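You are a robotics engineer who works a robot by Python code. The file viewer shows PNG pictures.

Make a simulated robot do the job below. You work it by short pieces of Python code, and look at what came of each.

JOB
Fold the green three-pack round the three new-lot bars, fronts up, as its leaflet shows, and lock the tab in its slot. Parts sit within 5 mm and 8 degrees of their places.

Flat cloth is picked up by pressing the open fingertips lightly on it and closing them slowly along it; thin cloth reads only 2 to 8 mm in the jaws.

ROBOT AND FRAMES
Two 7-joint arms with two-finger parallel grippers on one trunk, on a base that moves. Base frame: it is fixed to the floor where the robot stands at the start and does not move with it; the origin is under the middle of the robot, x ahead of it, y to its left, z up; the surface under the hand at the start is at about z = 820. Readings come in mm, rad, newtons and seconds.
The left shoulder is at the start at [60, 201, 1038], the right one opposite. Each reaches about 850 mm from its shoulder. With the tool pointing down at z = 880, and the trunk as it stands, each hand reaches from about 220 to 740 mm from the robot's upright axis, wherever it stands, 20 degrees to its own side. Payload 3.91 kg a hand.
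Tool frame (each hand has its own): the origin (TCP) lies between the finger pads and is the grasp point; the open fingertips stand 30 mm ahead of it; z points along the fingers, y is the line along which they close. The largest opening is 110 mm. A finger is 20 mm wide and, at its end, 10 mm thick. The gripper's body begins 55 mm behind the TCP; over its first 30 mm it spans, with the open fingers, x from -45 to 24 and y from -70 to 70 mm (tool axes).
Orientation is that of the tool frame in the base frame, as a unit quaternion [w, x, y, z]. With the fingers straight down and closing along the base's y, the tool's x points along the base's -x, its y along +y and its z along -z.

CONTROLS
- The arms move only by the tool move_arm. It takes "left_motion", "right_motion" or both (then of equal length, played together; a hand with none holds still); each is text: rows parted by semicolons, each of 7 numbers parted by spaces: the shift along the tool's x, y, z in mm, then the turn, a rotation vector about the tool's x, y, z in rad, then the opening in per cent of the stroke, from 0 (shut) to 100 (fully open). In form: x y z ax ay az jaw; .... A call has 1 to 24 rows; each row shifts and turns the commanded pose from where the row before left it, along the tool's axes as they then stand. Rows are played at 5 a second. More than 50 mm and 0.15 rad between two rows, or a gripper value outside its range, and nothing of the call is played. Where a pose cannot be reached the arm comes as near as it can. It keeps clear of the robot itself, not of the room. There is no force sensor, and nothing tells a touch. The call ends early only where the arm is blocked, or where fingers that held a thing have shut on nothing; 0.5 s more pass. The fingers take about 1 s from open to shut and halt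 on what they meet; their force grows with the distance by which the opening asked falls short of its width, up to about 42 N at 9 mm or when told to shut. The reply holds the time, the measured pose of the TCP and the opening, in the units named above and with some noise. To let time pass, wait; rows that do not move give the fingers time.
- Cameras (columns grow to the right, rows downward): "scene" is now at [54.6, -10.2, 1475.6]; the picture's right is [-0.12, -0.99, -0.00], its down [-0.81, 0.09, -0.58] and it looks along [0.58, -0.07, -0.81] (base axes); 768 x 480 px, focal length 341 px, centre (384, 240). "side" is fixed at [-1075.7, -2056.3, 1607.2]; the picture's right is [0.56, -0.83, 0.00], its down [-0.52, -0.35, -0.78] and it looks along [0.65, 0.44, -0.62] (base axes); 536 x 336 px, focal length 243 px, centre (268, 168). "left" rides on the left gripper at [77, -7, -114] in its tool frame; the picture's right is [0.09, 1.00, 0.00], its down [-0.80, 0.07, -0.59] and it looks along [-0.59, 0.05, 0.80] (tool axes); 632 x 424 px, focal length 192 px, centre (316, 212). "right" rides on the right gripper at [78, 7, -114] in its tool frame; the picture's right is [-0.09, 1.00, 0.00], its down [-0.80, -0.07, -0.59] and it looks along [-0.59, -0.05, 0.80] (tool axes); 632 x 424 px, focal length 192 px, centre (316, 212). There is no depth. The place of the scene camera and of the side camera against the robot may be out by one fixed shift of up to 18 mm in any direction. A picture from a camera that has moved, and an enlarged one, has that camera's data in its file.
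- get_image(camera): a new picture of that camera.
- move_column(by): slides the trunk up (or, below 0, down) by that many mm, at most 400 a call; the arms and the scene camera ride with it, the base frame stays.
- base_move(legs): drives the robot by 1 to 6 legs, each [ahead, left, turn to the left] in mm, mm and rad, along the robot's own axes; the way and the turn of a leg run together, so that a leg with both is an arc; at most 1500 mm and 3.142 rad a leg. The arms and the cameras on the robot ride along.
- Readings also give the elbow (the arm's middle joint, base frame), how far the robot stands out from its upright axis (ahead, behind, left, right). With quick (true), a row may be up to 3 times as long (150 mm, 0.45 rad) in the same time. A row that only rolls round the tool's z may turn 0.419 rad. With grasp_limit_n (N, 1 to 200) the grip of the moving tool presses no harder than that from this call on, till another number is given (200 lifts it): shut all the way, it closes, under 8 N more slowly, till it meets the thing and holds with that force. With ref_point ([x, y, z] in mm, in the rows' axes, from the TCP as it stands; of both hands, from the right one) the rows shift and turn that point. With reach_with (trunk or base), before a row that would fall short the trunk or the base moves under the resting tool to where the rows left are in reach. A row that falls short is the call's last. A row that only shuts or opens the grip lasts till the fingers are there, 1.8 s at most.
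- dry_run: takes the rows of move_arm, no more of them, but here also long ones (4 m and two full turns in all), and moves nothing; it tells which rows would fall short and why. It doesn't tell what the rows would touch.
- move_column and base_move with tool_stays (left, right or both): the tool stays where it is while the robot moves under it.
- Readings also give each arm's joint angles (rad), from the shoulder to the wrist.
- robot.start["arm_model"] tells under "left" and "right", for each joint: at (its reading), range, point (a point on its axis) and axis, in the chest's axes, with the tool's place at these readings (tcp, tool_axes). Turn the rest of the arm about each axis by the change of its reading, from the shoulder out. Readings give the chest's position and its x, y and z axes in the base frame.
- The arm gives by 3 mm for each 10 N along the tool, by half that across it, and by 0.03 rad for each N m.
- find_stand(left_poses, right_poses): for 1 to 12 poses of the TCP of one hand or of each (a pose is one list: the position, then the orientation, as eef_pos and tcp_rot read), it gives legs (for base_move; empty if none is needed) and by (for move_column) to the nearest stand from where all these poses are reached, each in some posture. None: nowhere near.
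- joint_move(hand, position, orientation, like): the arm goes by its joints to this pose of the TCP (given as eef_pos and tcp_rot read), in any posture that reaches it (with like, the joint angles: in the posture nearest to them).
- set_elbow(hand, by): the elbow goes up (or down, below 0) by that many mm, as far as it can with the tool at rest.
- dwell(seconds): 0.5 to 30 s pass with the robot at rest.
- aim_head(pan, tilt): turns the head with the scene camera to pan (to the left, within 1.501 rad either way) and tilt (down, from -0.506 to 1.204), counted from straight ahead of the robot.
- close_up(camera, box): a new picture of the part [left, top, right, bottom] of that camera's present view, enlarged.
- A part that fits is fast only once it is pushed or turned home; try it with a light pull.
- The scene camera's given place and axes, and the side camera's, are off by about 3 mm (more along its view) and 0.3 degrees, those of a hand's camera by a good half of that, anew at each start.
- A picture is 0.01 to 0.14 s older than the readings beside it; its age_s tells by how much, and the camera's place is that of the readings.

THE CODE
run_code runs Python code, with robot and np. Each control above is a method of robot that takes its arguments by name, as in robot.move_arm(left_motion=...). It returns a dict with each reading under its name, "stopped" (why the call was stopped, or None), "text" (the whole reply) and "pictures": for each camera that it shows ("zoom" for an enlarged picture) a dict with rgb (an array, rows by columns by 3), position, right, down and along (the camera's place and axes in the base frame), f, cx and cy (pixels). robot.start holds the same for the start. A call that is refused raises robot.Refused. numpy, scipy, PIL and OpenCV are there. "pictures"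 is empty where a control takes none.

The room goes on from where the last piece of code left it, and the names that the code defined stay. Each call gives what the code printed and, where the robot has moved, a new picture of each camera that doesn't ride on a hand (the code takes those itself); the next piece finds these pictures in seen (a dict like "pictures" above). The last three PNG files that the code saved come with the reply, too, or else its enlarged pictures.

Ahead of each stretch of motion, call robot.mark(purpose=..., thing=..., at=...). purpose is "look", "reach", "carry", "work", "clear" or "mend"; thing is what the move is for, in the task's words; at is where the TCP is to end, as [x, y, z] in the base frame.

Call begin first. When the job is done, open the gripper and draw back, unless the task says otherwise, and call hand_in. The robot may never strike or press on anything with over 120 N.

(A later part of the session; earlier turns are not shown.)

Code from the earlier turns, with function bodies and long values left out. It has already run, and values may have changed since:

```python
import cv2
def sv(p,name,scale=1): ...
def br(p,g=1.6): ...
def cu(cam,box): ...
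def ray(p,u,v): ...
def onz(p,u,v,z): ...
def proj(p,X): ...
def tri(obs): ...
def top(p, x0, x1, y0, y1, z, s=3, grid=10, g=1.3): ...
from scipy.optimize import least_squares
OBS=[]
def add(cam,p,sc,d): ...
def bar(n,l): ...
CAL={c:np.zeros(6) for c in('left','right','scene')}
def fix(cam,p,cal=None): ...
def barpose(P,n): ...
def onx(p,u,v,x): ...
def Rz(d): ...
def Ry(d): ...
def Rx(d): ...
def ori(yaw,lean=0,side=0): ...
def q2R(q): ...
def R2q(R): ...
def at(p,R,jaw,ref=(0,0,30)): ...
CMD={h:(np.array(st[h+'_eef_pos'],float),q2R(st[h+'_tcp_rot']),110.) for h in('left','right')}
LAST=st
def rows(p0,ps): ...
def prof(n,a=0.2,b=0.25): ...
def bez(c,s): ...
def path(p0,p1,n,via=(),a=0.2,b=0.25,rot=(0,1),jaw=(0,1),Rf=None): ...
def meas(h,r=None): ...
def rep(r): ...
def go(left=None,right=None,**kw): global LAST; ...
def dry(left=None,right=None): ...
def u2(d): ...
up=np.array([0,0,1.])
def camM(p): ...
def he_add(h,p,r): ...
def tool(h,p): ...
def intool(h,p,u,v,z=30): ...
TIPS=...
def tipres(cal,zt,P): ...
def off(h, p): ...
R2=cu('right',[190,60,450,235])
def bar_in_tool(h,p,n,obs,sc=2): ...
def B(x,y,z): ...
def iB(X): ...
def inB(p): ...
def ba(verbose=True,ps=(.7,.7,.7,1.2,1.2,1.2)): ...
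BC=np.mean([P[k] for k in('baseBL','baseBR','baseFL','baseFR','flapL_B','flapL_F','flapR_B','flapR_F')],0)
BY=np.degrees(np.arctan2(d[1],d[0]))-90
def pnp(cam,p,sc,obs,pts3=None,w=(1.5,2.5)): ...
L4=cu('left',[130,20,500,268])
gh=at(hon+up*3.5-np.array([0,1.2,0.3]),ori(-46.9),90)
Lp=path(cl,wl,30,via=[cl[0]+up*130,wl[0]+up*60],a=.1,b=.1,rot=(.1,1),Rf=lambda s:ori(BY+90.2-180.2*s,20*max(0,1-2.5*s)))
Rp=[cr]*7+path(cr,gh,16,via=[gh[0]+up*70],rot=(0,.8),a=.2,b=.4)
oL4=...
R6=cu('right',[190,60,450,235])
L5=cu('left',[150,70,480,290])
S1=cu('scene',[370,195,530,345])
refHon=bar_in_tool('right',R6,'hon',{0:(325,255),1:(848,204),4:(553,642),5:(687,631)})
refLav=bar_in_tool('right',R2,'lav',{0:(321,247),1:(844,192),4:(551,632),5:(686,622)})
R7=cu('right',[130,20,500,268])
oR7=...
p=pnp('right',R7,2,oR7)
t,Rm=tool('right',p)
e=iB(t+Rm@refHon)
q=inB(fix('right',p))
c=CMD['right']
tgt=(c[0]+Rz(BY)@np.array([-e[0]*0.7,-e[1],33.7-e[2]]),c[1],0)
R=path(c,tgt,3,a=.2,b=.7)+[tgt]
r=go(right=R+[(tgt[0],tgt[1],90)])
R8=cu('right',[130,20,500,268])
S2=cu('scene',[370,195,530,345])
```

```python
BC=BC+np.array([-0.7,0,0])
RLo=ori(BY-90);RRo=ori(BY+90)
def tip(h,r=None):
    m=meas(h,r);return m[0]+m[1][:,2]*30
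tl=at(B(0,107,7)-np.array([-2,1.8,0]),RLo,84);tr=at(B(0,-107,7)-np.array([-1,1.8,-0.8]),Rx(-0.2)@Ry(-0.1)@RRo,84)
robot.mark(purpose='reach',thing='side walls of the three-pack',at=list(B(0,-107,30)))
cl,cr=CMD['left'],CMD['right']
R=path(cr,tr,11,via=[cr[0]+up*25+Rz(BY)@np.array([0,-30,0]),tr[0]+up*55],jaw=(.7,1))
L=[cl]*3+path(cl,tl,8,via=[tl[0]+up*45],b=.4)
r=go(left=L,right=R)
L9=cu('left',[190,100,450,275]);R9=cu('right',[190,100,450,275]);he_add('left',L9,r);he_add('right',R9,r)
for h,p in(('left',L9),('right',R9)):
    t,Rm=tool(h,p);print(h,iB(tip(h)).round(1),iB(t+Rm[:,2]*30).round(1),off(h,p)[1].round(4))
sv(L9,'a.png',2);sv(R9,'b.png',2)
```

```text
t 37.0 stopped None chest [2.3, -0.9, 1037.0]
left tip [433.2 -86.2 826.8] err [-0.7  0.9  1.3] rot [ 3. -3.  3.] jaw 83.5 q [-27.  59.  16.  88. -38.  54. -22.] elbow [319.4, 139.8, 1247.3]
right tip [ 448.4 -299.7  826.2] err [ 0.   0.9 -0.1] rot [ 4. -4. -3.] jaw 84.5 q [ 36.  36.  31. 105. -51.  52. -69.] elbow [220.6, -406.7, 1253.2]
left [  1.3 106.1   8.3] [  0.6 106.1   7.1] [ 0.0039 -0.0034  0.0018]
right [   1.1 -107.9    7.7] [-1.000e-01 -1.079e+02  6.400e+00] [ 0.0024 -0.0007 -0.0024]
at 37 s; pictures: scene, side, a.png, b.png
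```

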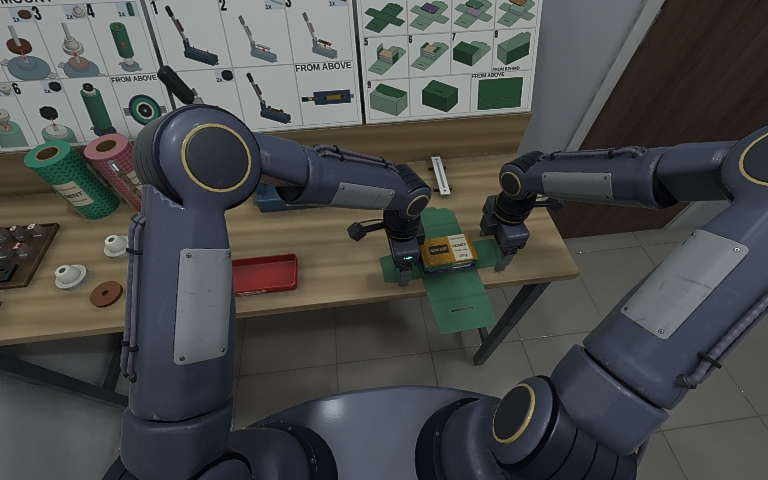

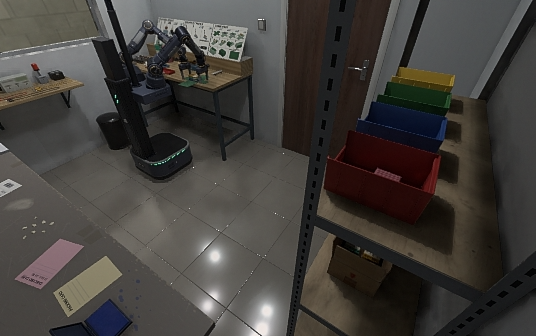

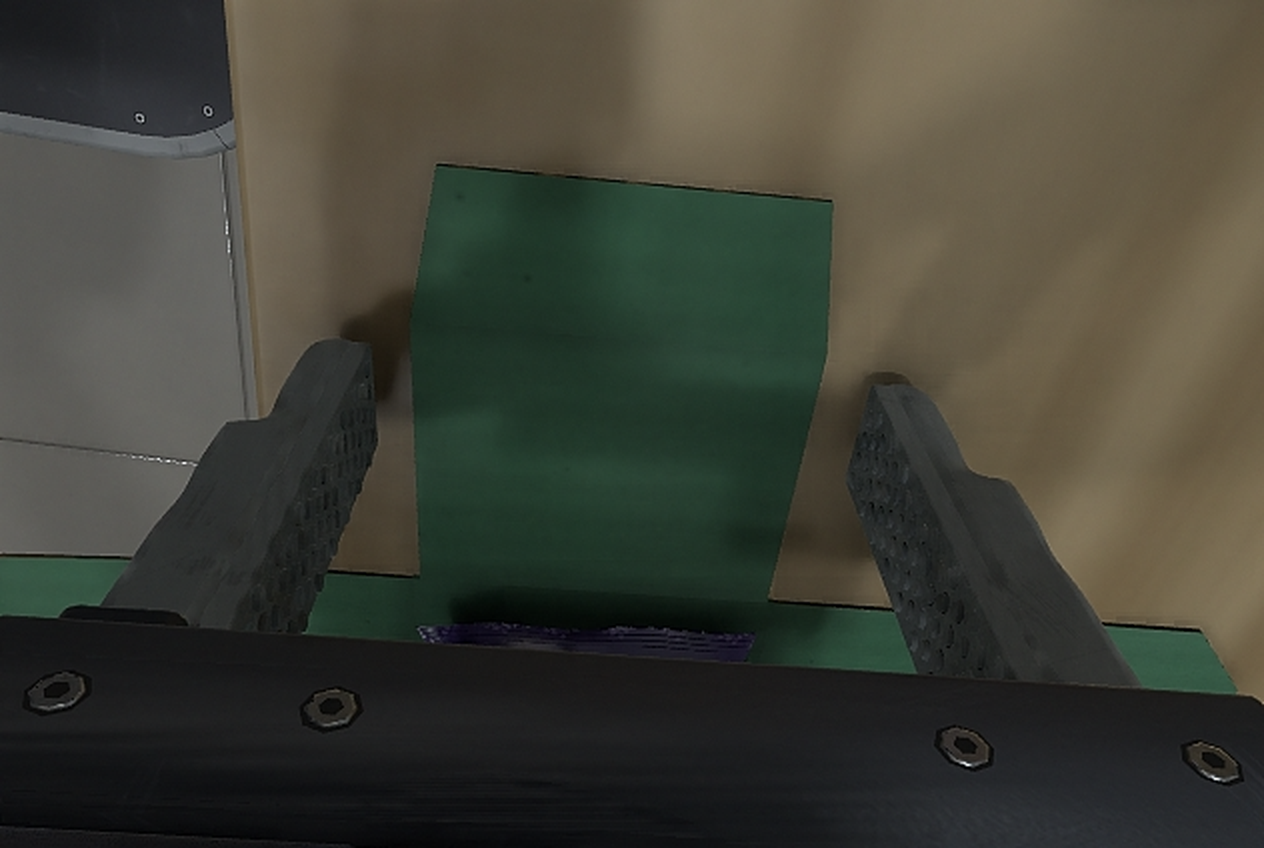

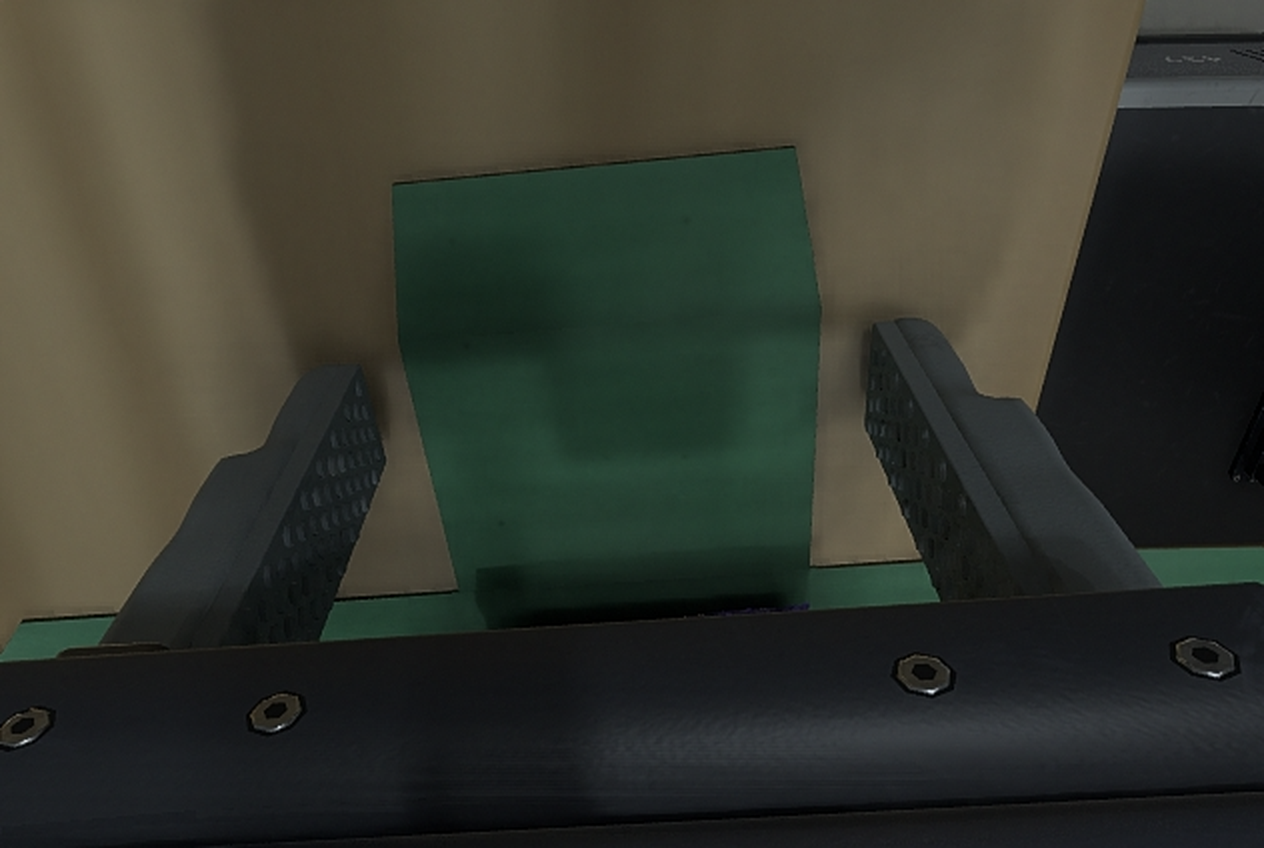

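```python
pl=pnp('left',L9,2,{'flapL_F':(436,166),'flapL_B':(833,203),'baseFL':(420,578),'baseBL':(768,602),'topL0':(1201,631)})
pr=pnp('right',R9,2,{'flapR_B':(392,185),'flapR_F':(795,148),'baseBR':(458,592),'baseFR':(810,568),'topR0':(21,622)})
E={}
for h,p in(('left',pl),('right',pr)):
    t,Rm=tool(h,p);E[h]=iB(t+Rm[:,2]*30);print(h,E[h].round(1),'tilt of y axis',Rm[2,1].round(4))
print(onz(inB(fix('left',pl)),411/2,322/2,1.5),onz(inB(fix('left',pl)),827/2,357/2,1.5))
cl,cr=CMD['left'],CMD['right']
def shift(c,d,jaw=None): return (c[0]+Rz(BY)@np.array(d,float),c[1],c[2] if jaw is None else jaw)
tl=shift(cl,[-E['left'][0]*.6,0,-(E['left'][2]+8.3)/2-1.5],80);tr=shift(cr,[-E['right'][0]*.6,0,-(E['right'][2]+7.7)/2-1.5],80)
r=go(left=path(cl,tl,3,b=.7)+[shift(tl,[0,0,0],0)],right=path(cr,tr,3,b=.7)+[shift(tr,[0,0,0],0)],grasp_limit_n=7.5)
L10=cu('left',[190,100,450,275]);R10=cu('right',[190,100,450,275]);he_add('left',L10,r);he_add('right',R10,r)
for h,p in(('left',L10),('right',R10)):
    t,Rm=tool(h,p);print(h,iB(tip(h)).round(1),iB(t+Rm[:,2]*30).round(1),off(h,p)[1].round(4))
sv(L10,'a.png',2);sv(R10,'b.png',2)
```

```text
pnp [ 0.4  0.1 -1.4 -1.4  1.1  1.3] rms 0.82
pnp [ 0.8  1.1 -0.9 -0.9 -1.1  0.4] rms 0.42
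left [  1.2 106.6   8.5] tilt of y axis 0.0054
right [  -0.7 -107.3    7.8] tilt of y axis -0.0031
[-35.90528156 117.78071218   1.5       ] [ 36.04106777 117.62170896   1.5       ]
t 39.3 stopped None chest [2.7, -1.3, 1037.0]
left tip [431.6 -86.5 819.3] err [-1.5  0.8  3.7] rot [0. 0. 6.] jaw 71.6 q [-26.  59.  16.  88. -38.  53. -22.] elbow [316.0, 141.8, 1243.8]
right tip [ 447.9 -299.1  820.1] err [-0.7  1.5  3. ] rot [ 5.  0. -2.] jaw 71.5 q [ 35.  37.  31. 104. -51.  52. -68.] elbow [226.1, -403.4, 1249.8]
left [ -0.3 106.    0.8] [1.000e-01 1.058e+02 1.200e+00] [-0.0018  0.0003  0.0039]
right [   0.7 -107.2    1.6] [   1.5 -107.3    1.6] [ 0.0042 -0.0001 -0.0015]
at 39 s; pictures: scene, side, a.png, b.png
```

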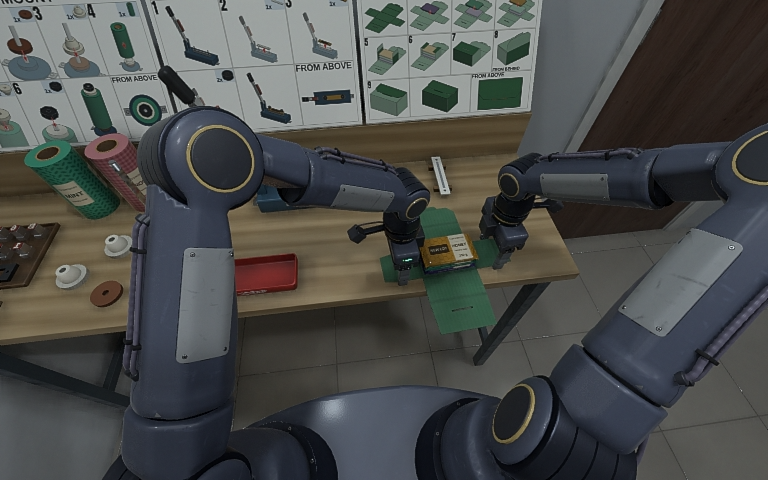

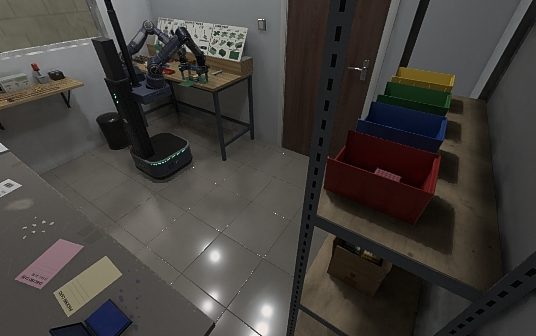

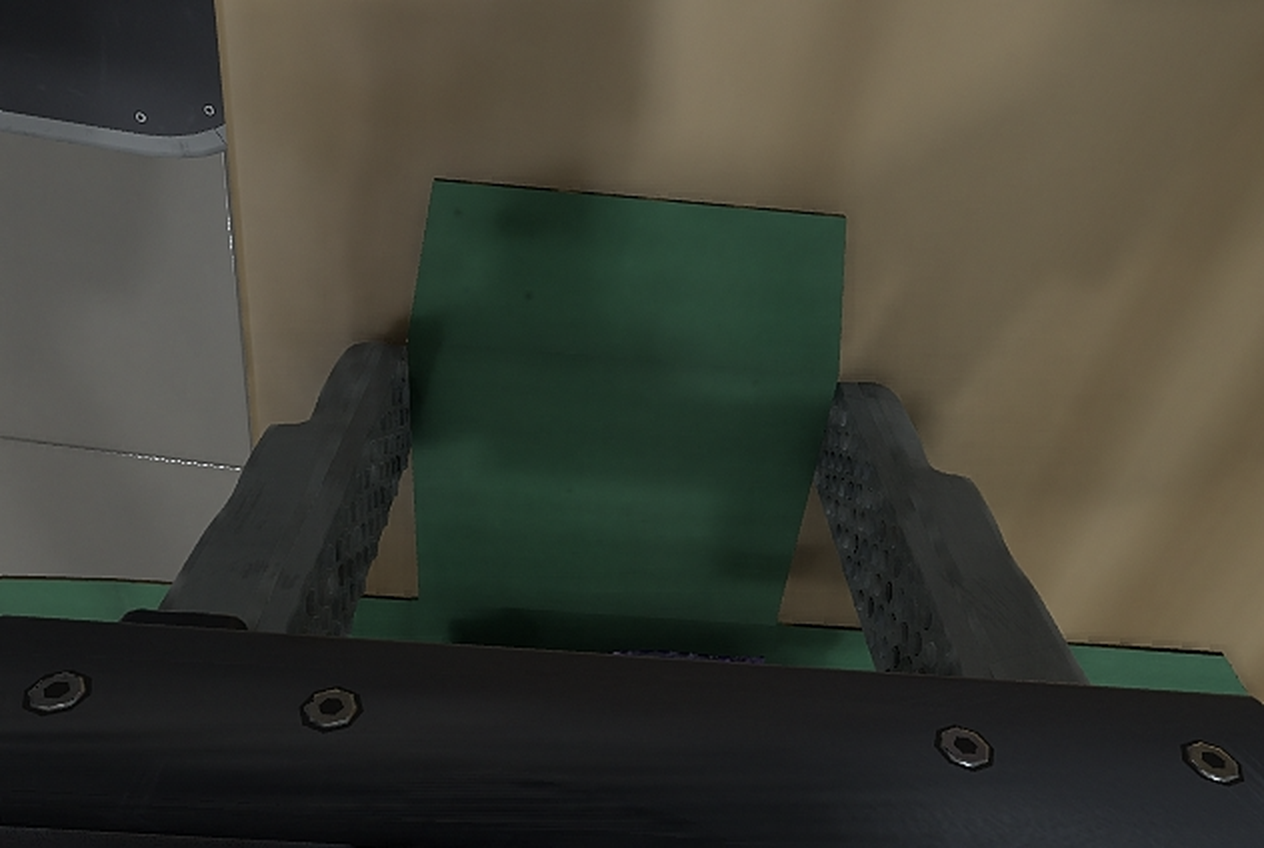

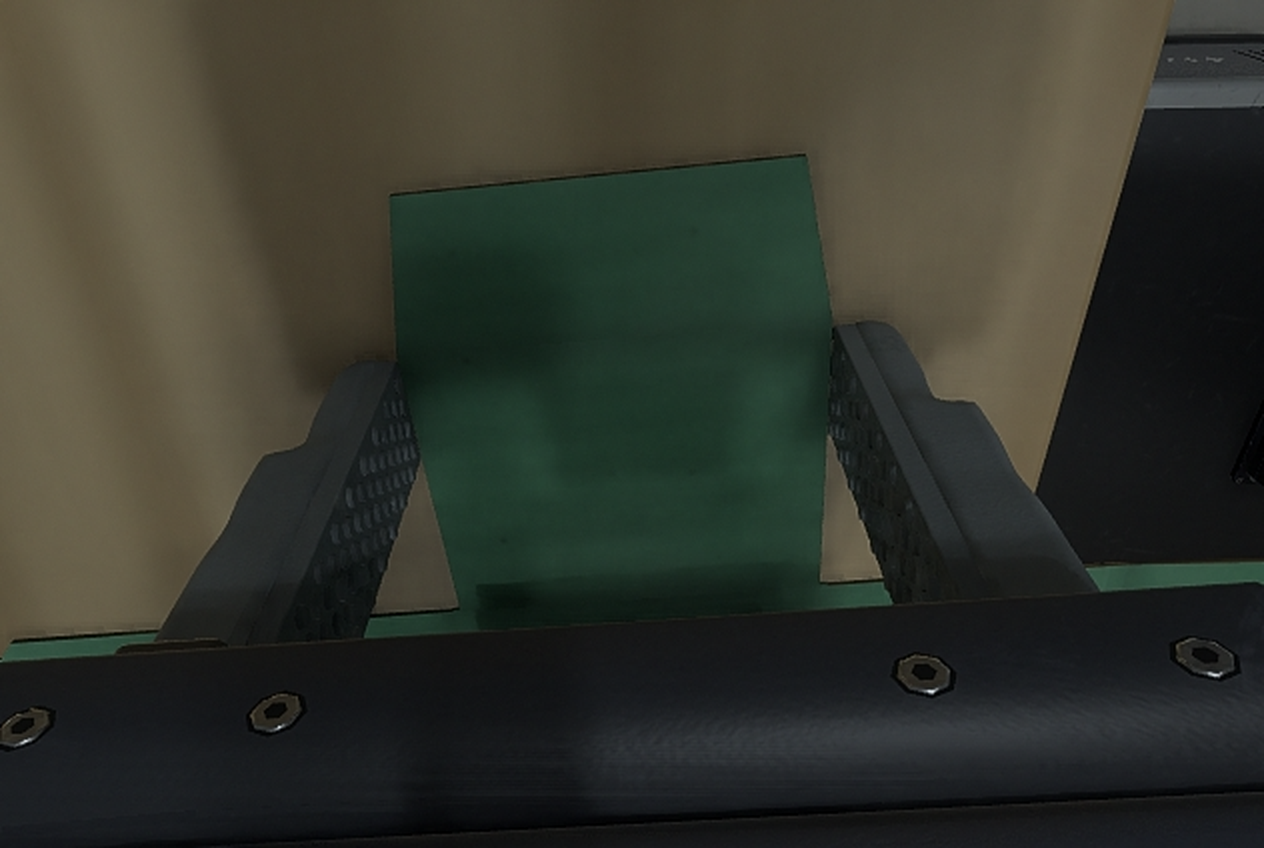

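```python
cl,cr=CMD['left'],CMD['right']
L=[];R=[]
for s in prof(9,.2,.3):
    th=np.radians(62*s);k=min(1,s*12)
    L.append(shift(cl,[0,49*(np.cos(th)-1),49*np.sin(th)+2*k]));R.append(shift(cr,[0,-49*(np.cos(th)-1),49*np.sin(th)+2.5*k]))
robot.mark(purpose='work',thing='side walls of the three-pack (fold up)',at=list(R[-1][0]))
r=go(left=L,right=R)
def snap(box=(150,60,490,290),sbox=(370,195,530,345),g=1.3):
    global PL,PR,PS
    PL=cu('left',box);PR=cu('right',box);PS=cu('scene',sbox);he_add('left',PL,LAST);he_add('right',PR,LAST)
    for h,p in(('left',PL),('right',PR)):
        t,Rm=tool(h,p);print(h,'tipB',iB(tip(h)).round(1),iB(t+Rm[:,2]*30).round(1))
    sv(br(PL,g),'a.png',2);sv(br(PR,g),'b.png',2);sv(br(PS,g),'c.png',1.5)
snap()
```

```text
t 41.5 stopped None chest [3.0, -1.4, 1037.0]
left tip [ 433.4 -110.4  864.9] err [-1.5  2.6  4. ] rot [6. 3. 6.] jaw 71.9 q [-29.  58.  17.  82. -35.  61. -22.] elbow [308.1, 130.4, 1252.0]
right tip [ 445.6 -273.9  865. ] err [-1.1  0.8  2.2] rot [-1.  3. -0.] jaw 71.5 q [ 32.  32.  34. 105. -47.  57. -67.] elbow [212.0, -390.1, 1274.3]
left tipB [-0.2 82.  46.4] [-1.6 81.4 46.1]
right tipB [  0.1 -82.   46.5] [  0.3 -81.5  46.1]
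at 42 s; pictures: scene, side, a.png, b.png, c.png
```

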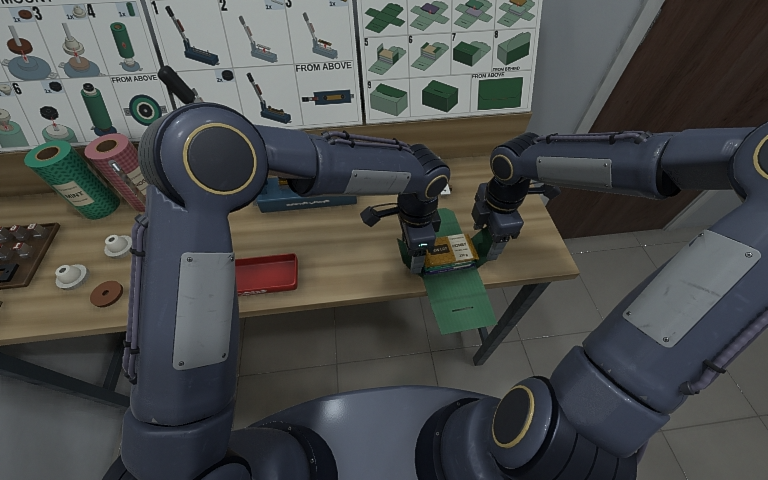

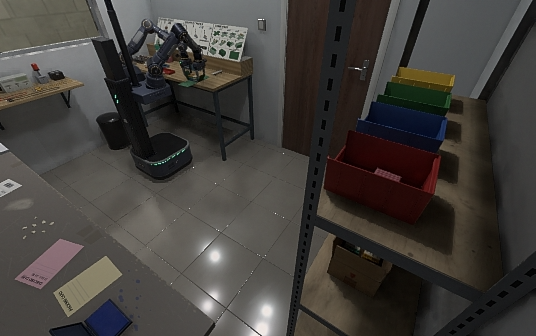

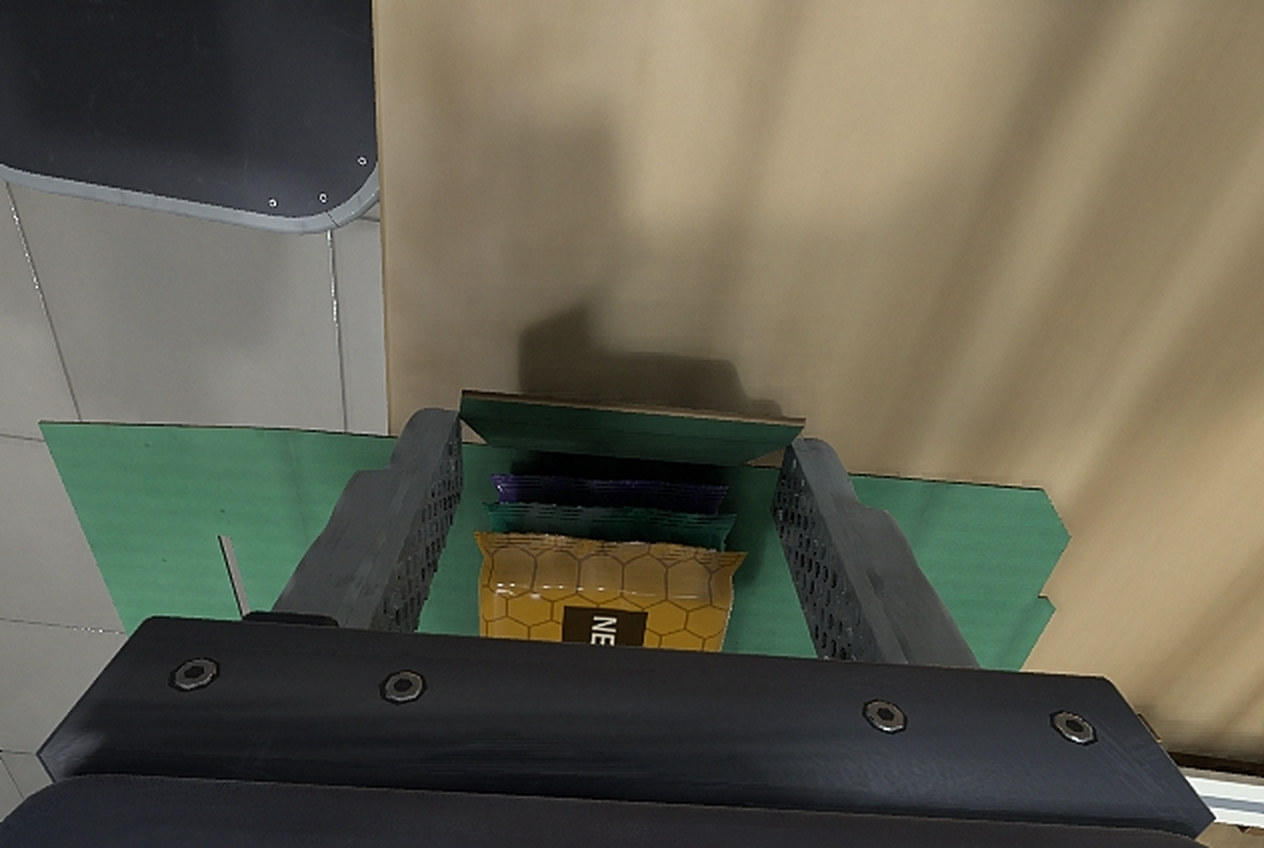

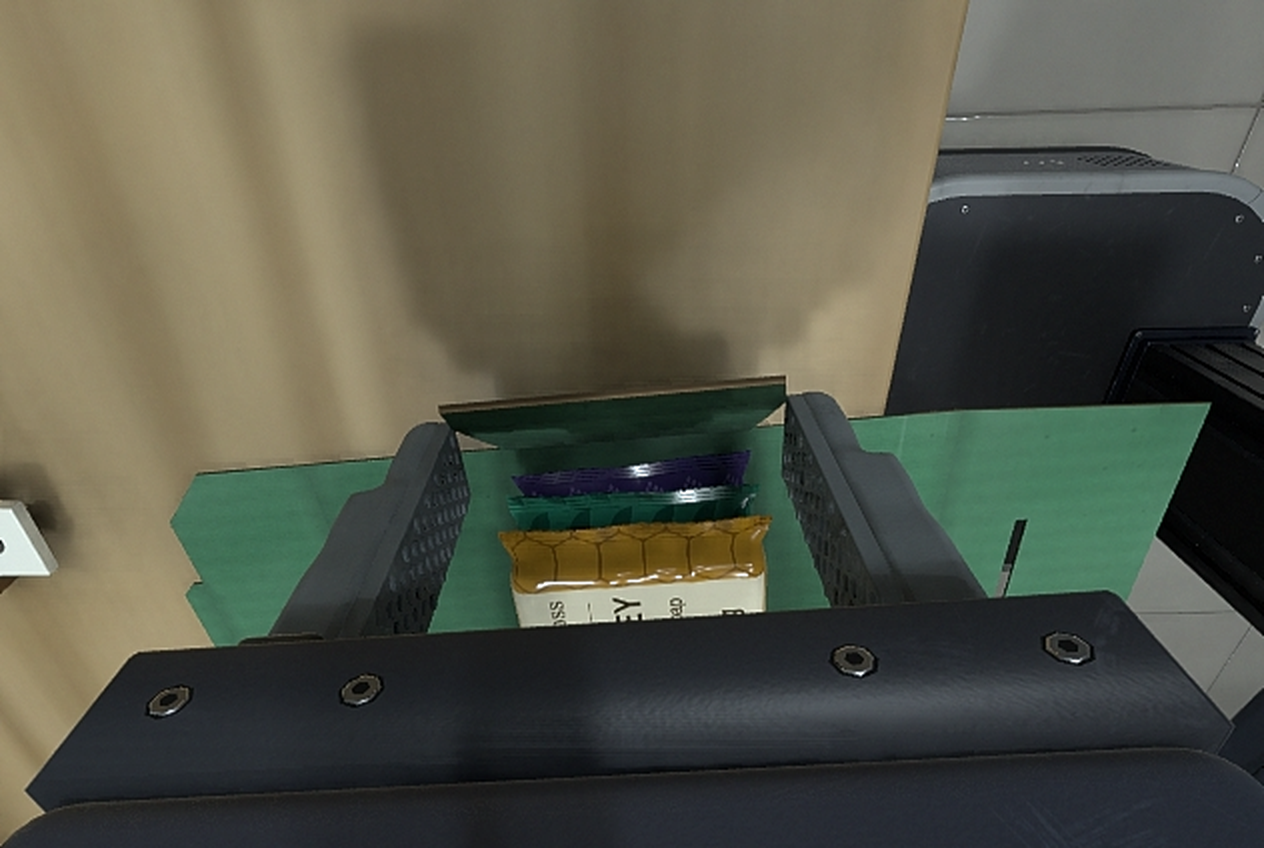

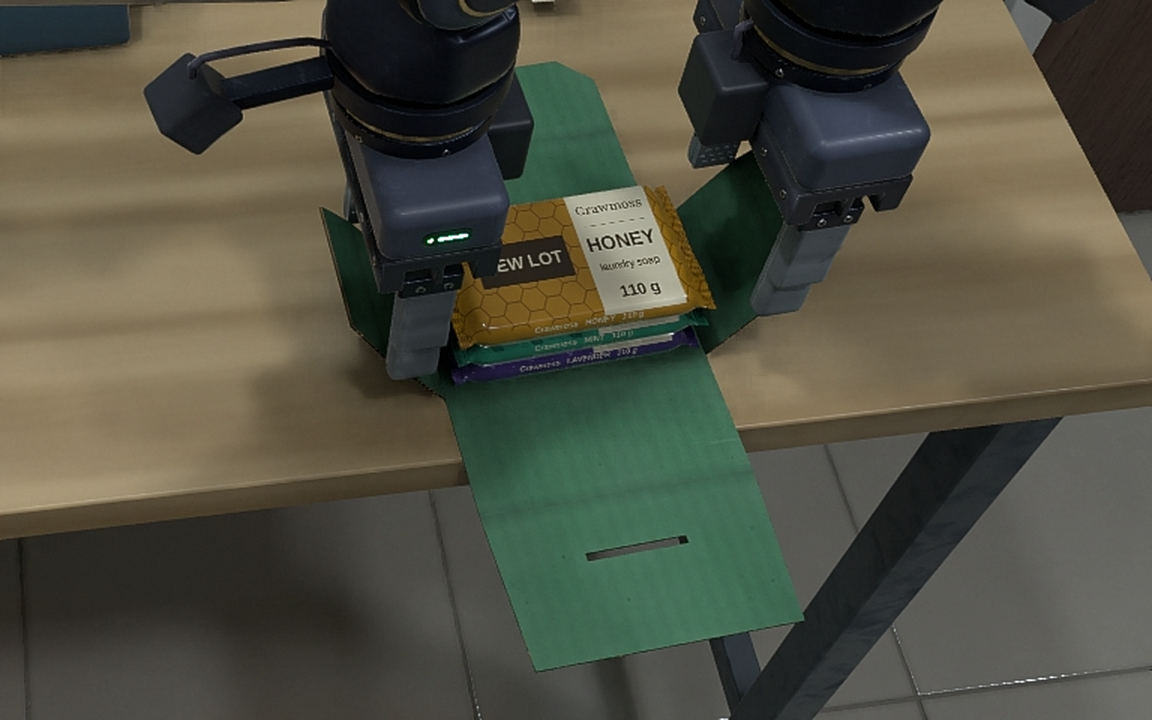

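```python
PL0,PR0,PS0=PL,PR,PS
cl,cr=CMD['left'],CMD['right']
robot.mark(purpose='reach',thing='outer faces of the side walls',at=list(B(0,-125,65)))
r=go(left=[shift(cl,[0,0,0],84)],right=[shift(cr,[0,0,0],84)],grasp_limit_n=15)
snap()
```

```text
t 42.3 stopped None chest [2.4, -1.3, 1035.8]
left tip [ 433.5 -112.2  860. ] err [-1.5  0.9 -0.9] rot [ 3.  0. -0.] jaw 83.6 q [-29.  58.  17.  82. -35.  60. -22.] elbow [309.1, 129.7, 1251.2]
right tip [ 446.7 -273.   863.5] err [-0.   1.7  0.7] rot [-1.  3. -0.] jaw 83.8 q [ 32.  32.  34. 105. -47.  56. -67.] elbow [212.2, -388.4, 1271.9]
left tipB [-0.2 80.2 41.5] [-0.3 79.3 42.5]
right tipB [  1.3 -81.2  45. ] [  1.5 -80.9  45.3]
at 42 s; pictures: scene, side, a.png, b.png, c.png
```

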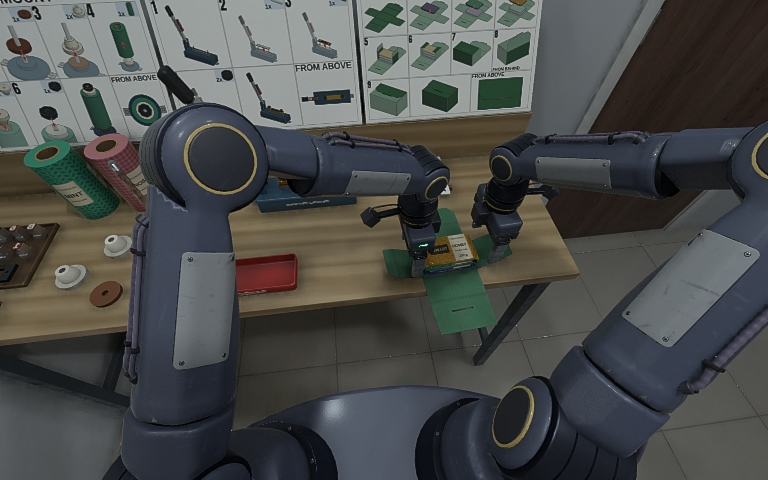

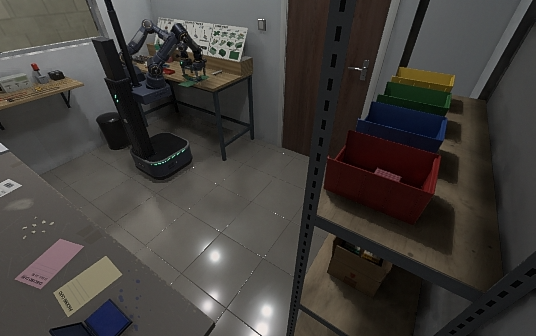

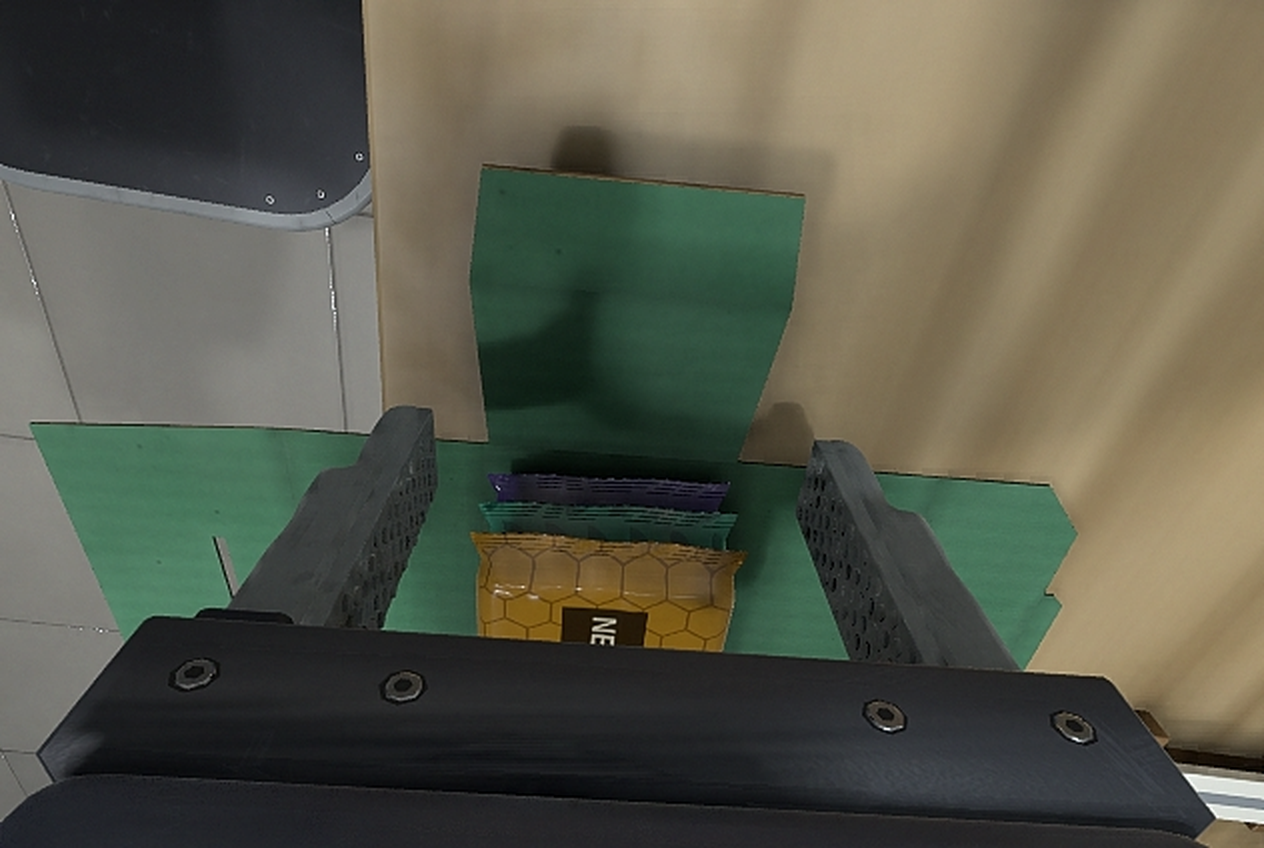

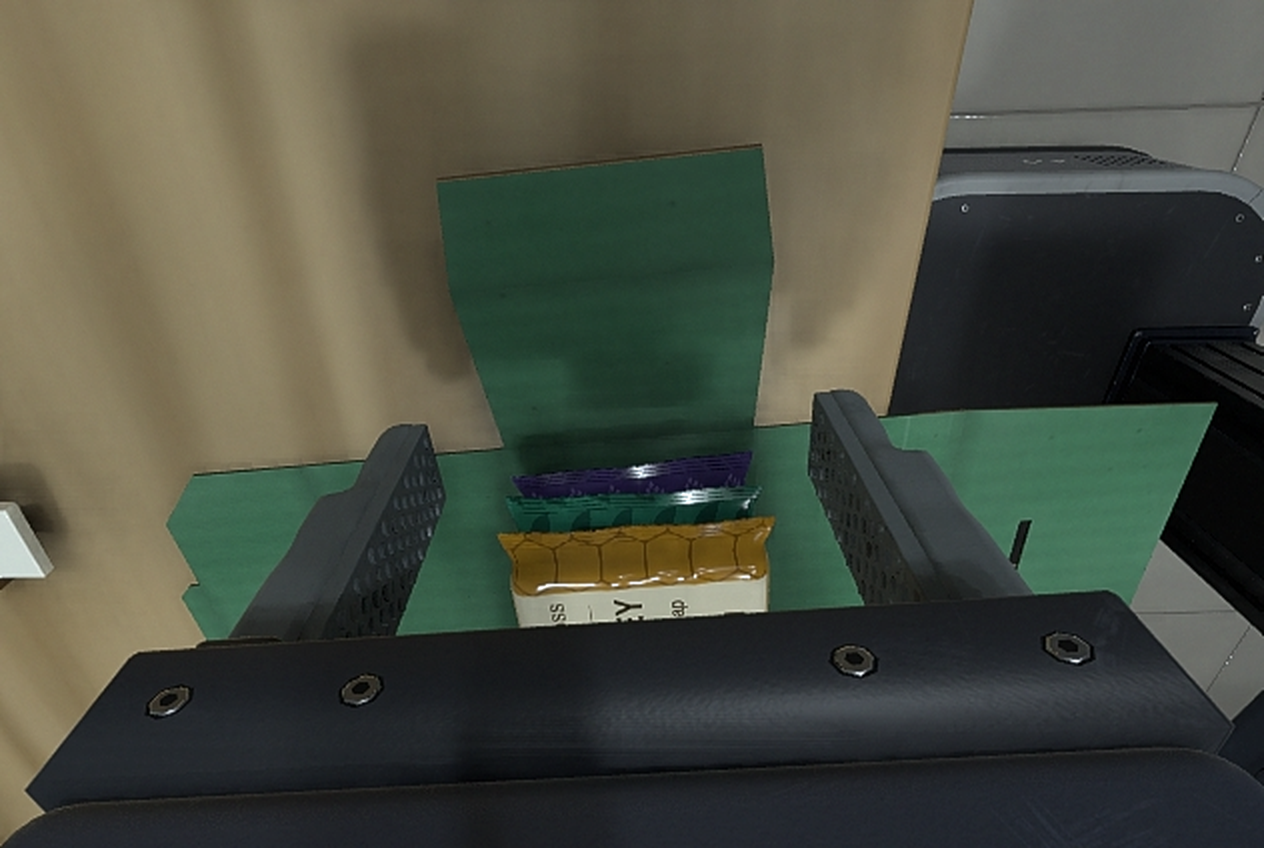

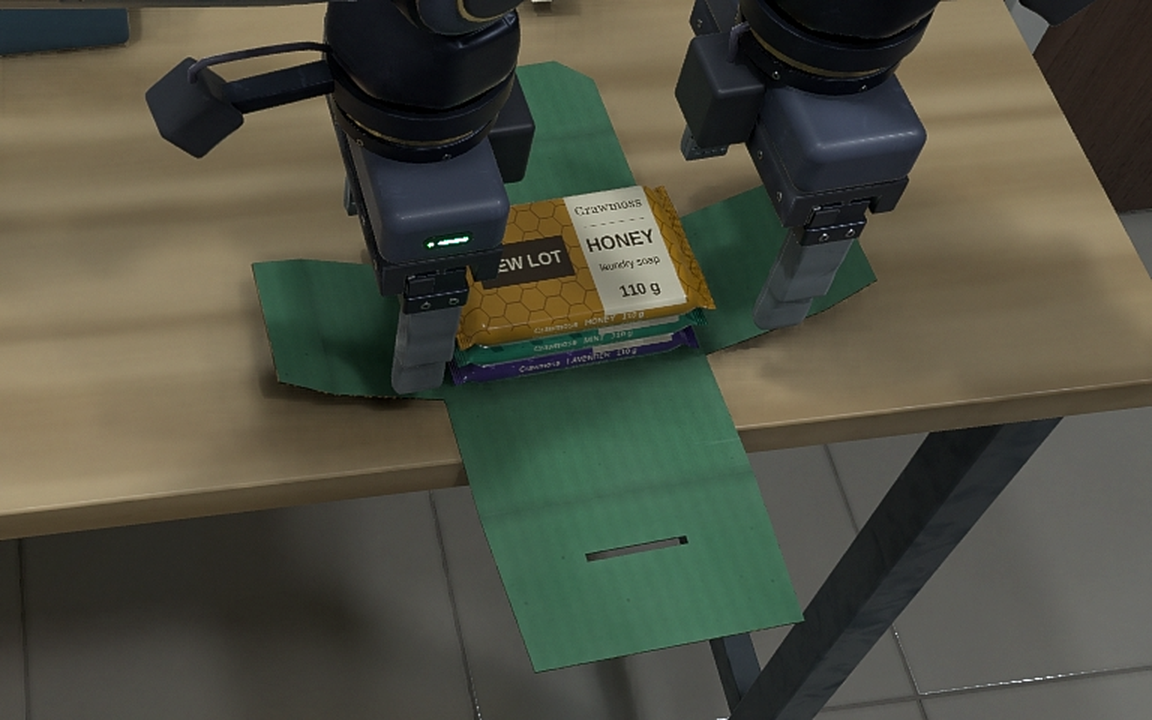

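```python
HW=62.1;SW=55.9;FL=25.7;HX=38.;FWH=57.;LID=70.;BWH=58.5;TOP=50.5;TABC=49.3;TAB=8.8
def model(a):
    # a: angles in deg: lw,lf,rw,rf,fw,lid,bw,top,tab ; returns named points (mid plane) in blank frame
    m={};z0=0.75
    def d(t): return np.array([np.cos(np.radians(t)),np.sin(np.radians(t))])
    for S,sg,w,f in(('L',1,a['lw'],a['lf']),('R',-1,a['rw'],a['rf'])):
        p0=np.array([HW,z0]);p1=p0+SW*d(w);p2=p1+FL*d(w+f)
        for F,sx in(('F',-1),('B',1)):
            m['base'+F+S]=np.array([sx*36.2,sg*p0[0],p0[1]]);m['wall'+S+'_'+F]=np.array([sx*36.2,sg*p1[0],p1[1]]);m['flap'+S+'_'+F]=np.array([sx*31,sg*p2[0],p2[1]])
        p0=np.array([HX,z0]);p1=p0+FWH*d(a['fw']);e=d(a['fw']+a['lid'])
        for n,p,y in(('fw0',p0,62.1),('fw1',p1,62.1),('lid_',p1+LID*e,57.4),('slot',p1+26.35*e,22.25),('slotA',p1+24.6*e,22.25),('slotB',p1+28.1*e,22.25)): m[n+S]=np.array([-p[0],sg*y,p[1]])
        p1=p0+BWH*d(a['bw']);e=d(a['bw']+a['top']);g=d(a['bw']+a['top']+a['tab']);p2=p1+TABC*e
        for n,p,y in(('bw0'+S,p0,62.1),('bw1'+S,p1,61.8),('top'+S+'0',p1+34.6*e,61.5),('top'+S+'1',p1+TOP*e,45.4),('tab'+S+'0',p2,20.7),('tab'+S+'1',p2+4.5*g,20.7),('tab'+S+'2',p2+TAB*g,16.7)): m[n]=np.array([p[0],sg*y,p[1]])
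    return m
POLY=[['baseFL','wallL_F','flapL_F','flapL_B','wallL_B','baseBL'],['wallL_F','wallL_B'],['baseFR','wallR_F','flapR_F','flapR_B','wallR_B','baseBR'],['wallR_F','wallR_B'],
['fw0L','fw1L','lid_L','lid_R','fw1R','fw0R','fw0L'],['fw1L','fw1R'],['slotAL','slotAR','slotBR','slotBL','slotAL'],
['bw0L','bw1L','topL0','topL1','tabL0','tabL1','tabL2','tabR2','tabR1','tabR0','topR1','topR0','bw1R','bw0R'],['bw1L','bw1R']]
A=dict(lw=18,lf=0,rw=18,rf=0,fw=0,lid=0,bw=0,top=0,tab=0,x=0,y=0,yaw=0,z=0.3)
def world(a):
    m=model(a);Rr=Rz(a['yaw']);return {k:B(*(Rr@v+np.array([a['x'],a['y'],a['z']]))) for k,v in m.items()}
def fit(views,free,a0=None,show=True):
    a0=dict(a0 or A);U=np.array([1,1,1,1e-3,1e-3,1e-3]);n=len(free)
    def f(x):
        a=dict(a0);a.update(zip(free,x[:n]));W=world(a);r=[(x[:n]-np.array([a0[k] for k in free]))/60]
        for i,(cam,p,sc,obs) in enumerate(views):
            e=x[n+6*i:n+6*i+6];q=fix(cam,fix(cam,p),{cam:e*U})
            r+=[((proj(q,np.array([W[k] for k in obs]))-np.array(list(obs.values()))/sc)/1.2).ravel(),e[:3]/0.8,e[3:]/1.5]
        return np.concatenate(r)
    s=least_squares(f,np.concatenate([[a0[k] for k in free],np.zeros(6*len(views))]),loss='soft_l1',f_scale=2)
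    a=dict(a0);a.update(zip(free,s.x[:n]));sd=np.sqrt(np.diag(np.linalg.pinv(s.jac.T@s.jac)))
    if show: print('rms',np.sqrt(np.mean(s.fun**2)).round(2),' '.join('%s=%.1f(%.1f)'%(k,a[k],d) for k,d in zip(free,sd)))
    return a
a1=fit([('left',PL0,2,{'flapL_F':(462,393),'flapL_B':(806,422),'lid_L':(39,422),'topL0':(1043,489),'topL1':(1072,538)}),
('right',PR0,2,{'flapR_B':(439,409),'flapR_F':(786,379),'lid_R':(1211,402),'topR0':(197,473),'topR1':(170,523)}),
('scene',PS0,1.5,{'flapL_B':(320,207),'flapL_F':(349,328),'lid_L':(536,671),'lid_R':(805,620)})],['lw','rw','x','y','yaw'])
A=fit([('left',PL,2,{'flapL_F':(482,165),'flapL_B':(806,195),'lid_L':(29,423),'topL0':(1048,485),'topL1':(1078,535),'baseFL':(489,442),'baseBL':(738,461)}),
('right',PR,2,{'flapR_B':(436,180),'flapR_F':(762,144),'lid_R':(1218,402),'topR0':(193,475),'topR1':(166,525),'baseBR':(503,447),'baseFR':(755,427)}),
('scene',PS,1.5,{'flapL_B':(251,264),'flapL_F':(277,381),'flapR_F':(877,280),'lid_L':(536,671),'lid_R':(805,620)})],['lw','rw','x','y','yaw'])
```

```text
rms 0.45 lw=56.8(0.3) rw=58.5(0.4) x=-0.8(0.6) y=-0.6(0.6) yaw=0.4(0.1)
rms 0.42 lw=23.4(0.5) rw=24.5(0.5) x=-0.1(0.6) y=-0.9(0.6) yaw=0.4(0.1)
at 42 s; pictures: none, as the robot has not moved
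```

```python
def rebase():
    global BC,BY
    BC=B(A['x'],A['y'],0);BY=BY+A['yaw'];A['x']=A['y']=A['yaw']=0;print('BC',BC.round(1),round(BY,2))
rebase()
def boxes(h,w):
    b=[]
    for s in(1,-1):
        for x,y0,y1,z0,z1 in((10,w/2,w/2+10,5,30),(10,w/2,w/2+16,-45,5),(12,w/2,w/2+18,-72,-45)):
            b.append(([-x,min(s*y0,s*y1),z0],[x,max(s*y0,s*y1),z1]))
    cy=-7 if h=='left' else 7
    b+=[([-22,-63,-75],[22,63,-55]),([-25,-63,-108],[25,63,-75]),([-45,-20,-110],[-24,20,-78]),([-33,-33,-150],[33,33,-108]),([-42,-42,-250],[42,42,-150]),([68,cy-18,-145],[108,cy+18,-104]),([30,cy-8,-140],[70,cy+8,-120])]
    return [(np.array(a,float),np.array(c,float)) for a,c in b]
def edges(lo,hi,n=7):
    o=[]
    for ax in range(3):
        for i in(0,1):
            for j in(0,1):
                p=np.zeros((n,3));p[:,ax]=np.linspace(lo[ax],hi[ax],n);p[:,(ax+1)%3]=(lo,hi)[i][(ax+1)%3];p[:,(ax+2)%3]=(lo,hi)[j][(ax+2)%3];o.append(p)
    return o
def hpts(h,c,sel=slice(None)): return np.concatenate([np.concatenate(edges(*b)) for b in boxes(h,c[2])[sel]])@c[1].T+c[0]
def dist_to(h,c,X,sel=slice(None)):
    Y=(X-c[0])@c[1];return min(np.linalg.norm(np.maximum(0,np.maximum(lo-Y,Y-hi)),axis=1).min() for lo,hi in boxes(h,c[2])[sel])
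def hh(l,r,sel=slice(None)): return min(dist_to('left',l,hpts('right',r,sel),sel),dist_to('right',r,hpts('left',l,sel),sel))
def overlay(cam,p,sc=1.5,a=None,hands=(),g=1.3):
    im=cv2.resize(br(p,g),None,fx=sc,fy=sc,interpolation=cv2.INTER_CUBIC);q=fix(cam,p) if cam in CAL else p
    if a:
        W=world(a)
        for pl in POLY: cv2.polylines(im,[(proj(q,np.array([W[k] for k in pl]))*sc*16).astype(np.int32)],False,(255,60,60),1,cv2.LINE_AA,4)
    for h in hands:
        c=meas(h)
        for b in boxes(h,c[2]):
            for e in edges(*b,2): cv2.polylines(im,[(proj(q,e@c[1].T+c[0])*sc*16).astype(np.int32)],False,(255,255,0),1,cv2.LINE_AA,4)
    return im
sv(overlay('scene',cu('scene',[345,130,575,300]),1.6,A,('left','right')),'a.png')
# 2D design in (u outward, z)
def d2(t): return np.array([np.cos(np.radians(t)),np.sin(np.radians(t))])
def chain(u0,Ls,angs):
    p=[np.array([u0,0.75])];t=0
    for l,a in zip(Ls,angs): t+=a;p.append(p[-1]+l*d2(t))
    return p,t
from matplotlib.path import Path as MP
```

```text
BC [ 439.5 -193.   818.5] 4.53
Traceback (most recent call last):
  File "code33", line 41, in <module>
    from matplotlib.path import Path as MP
ModuleNotFoundError: No module named 'matplotlib'
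at 42 s; pictures: a.png
```

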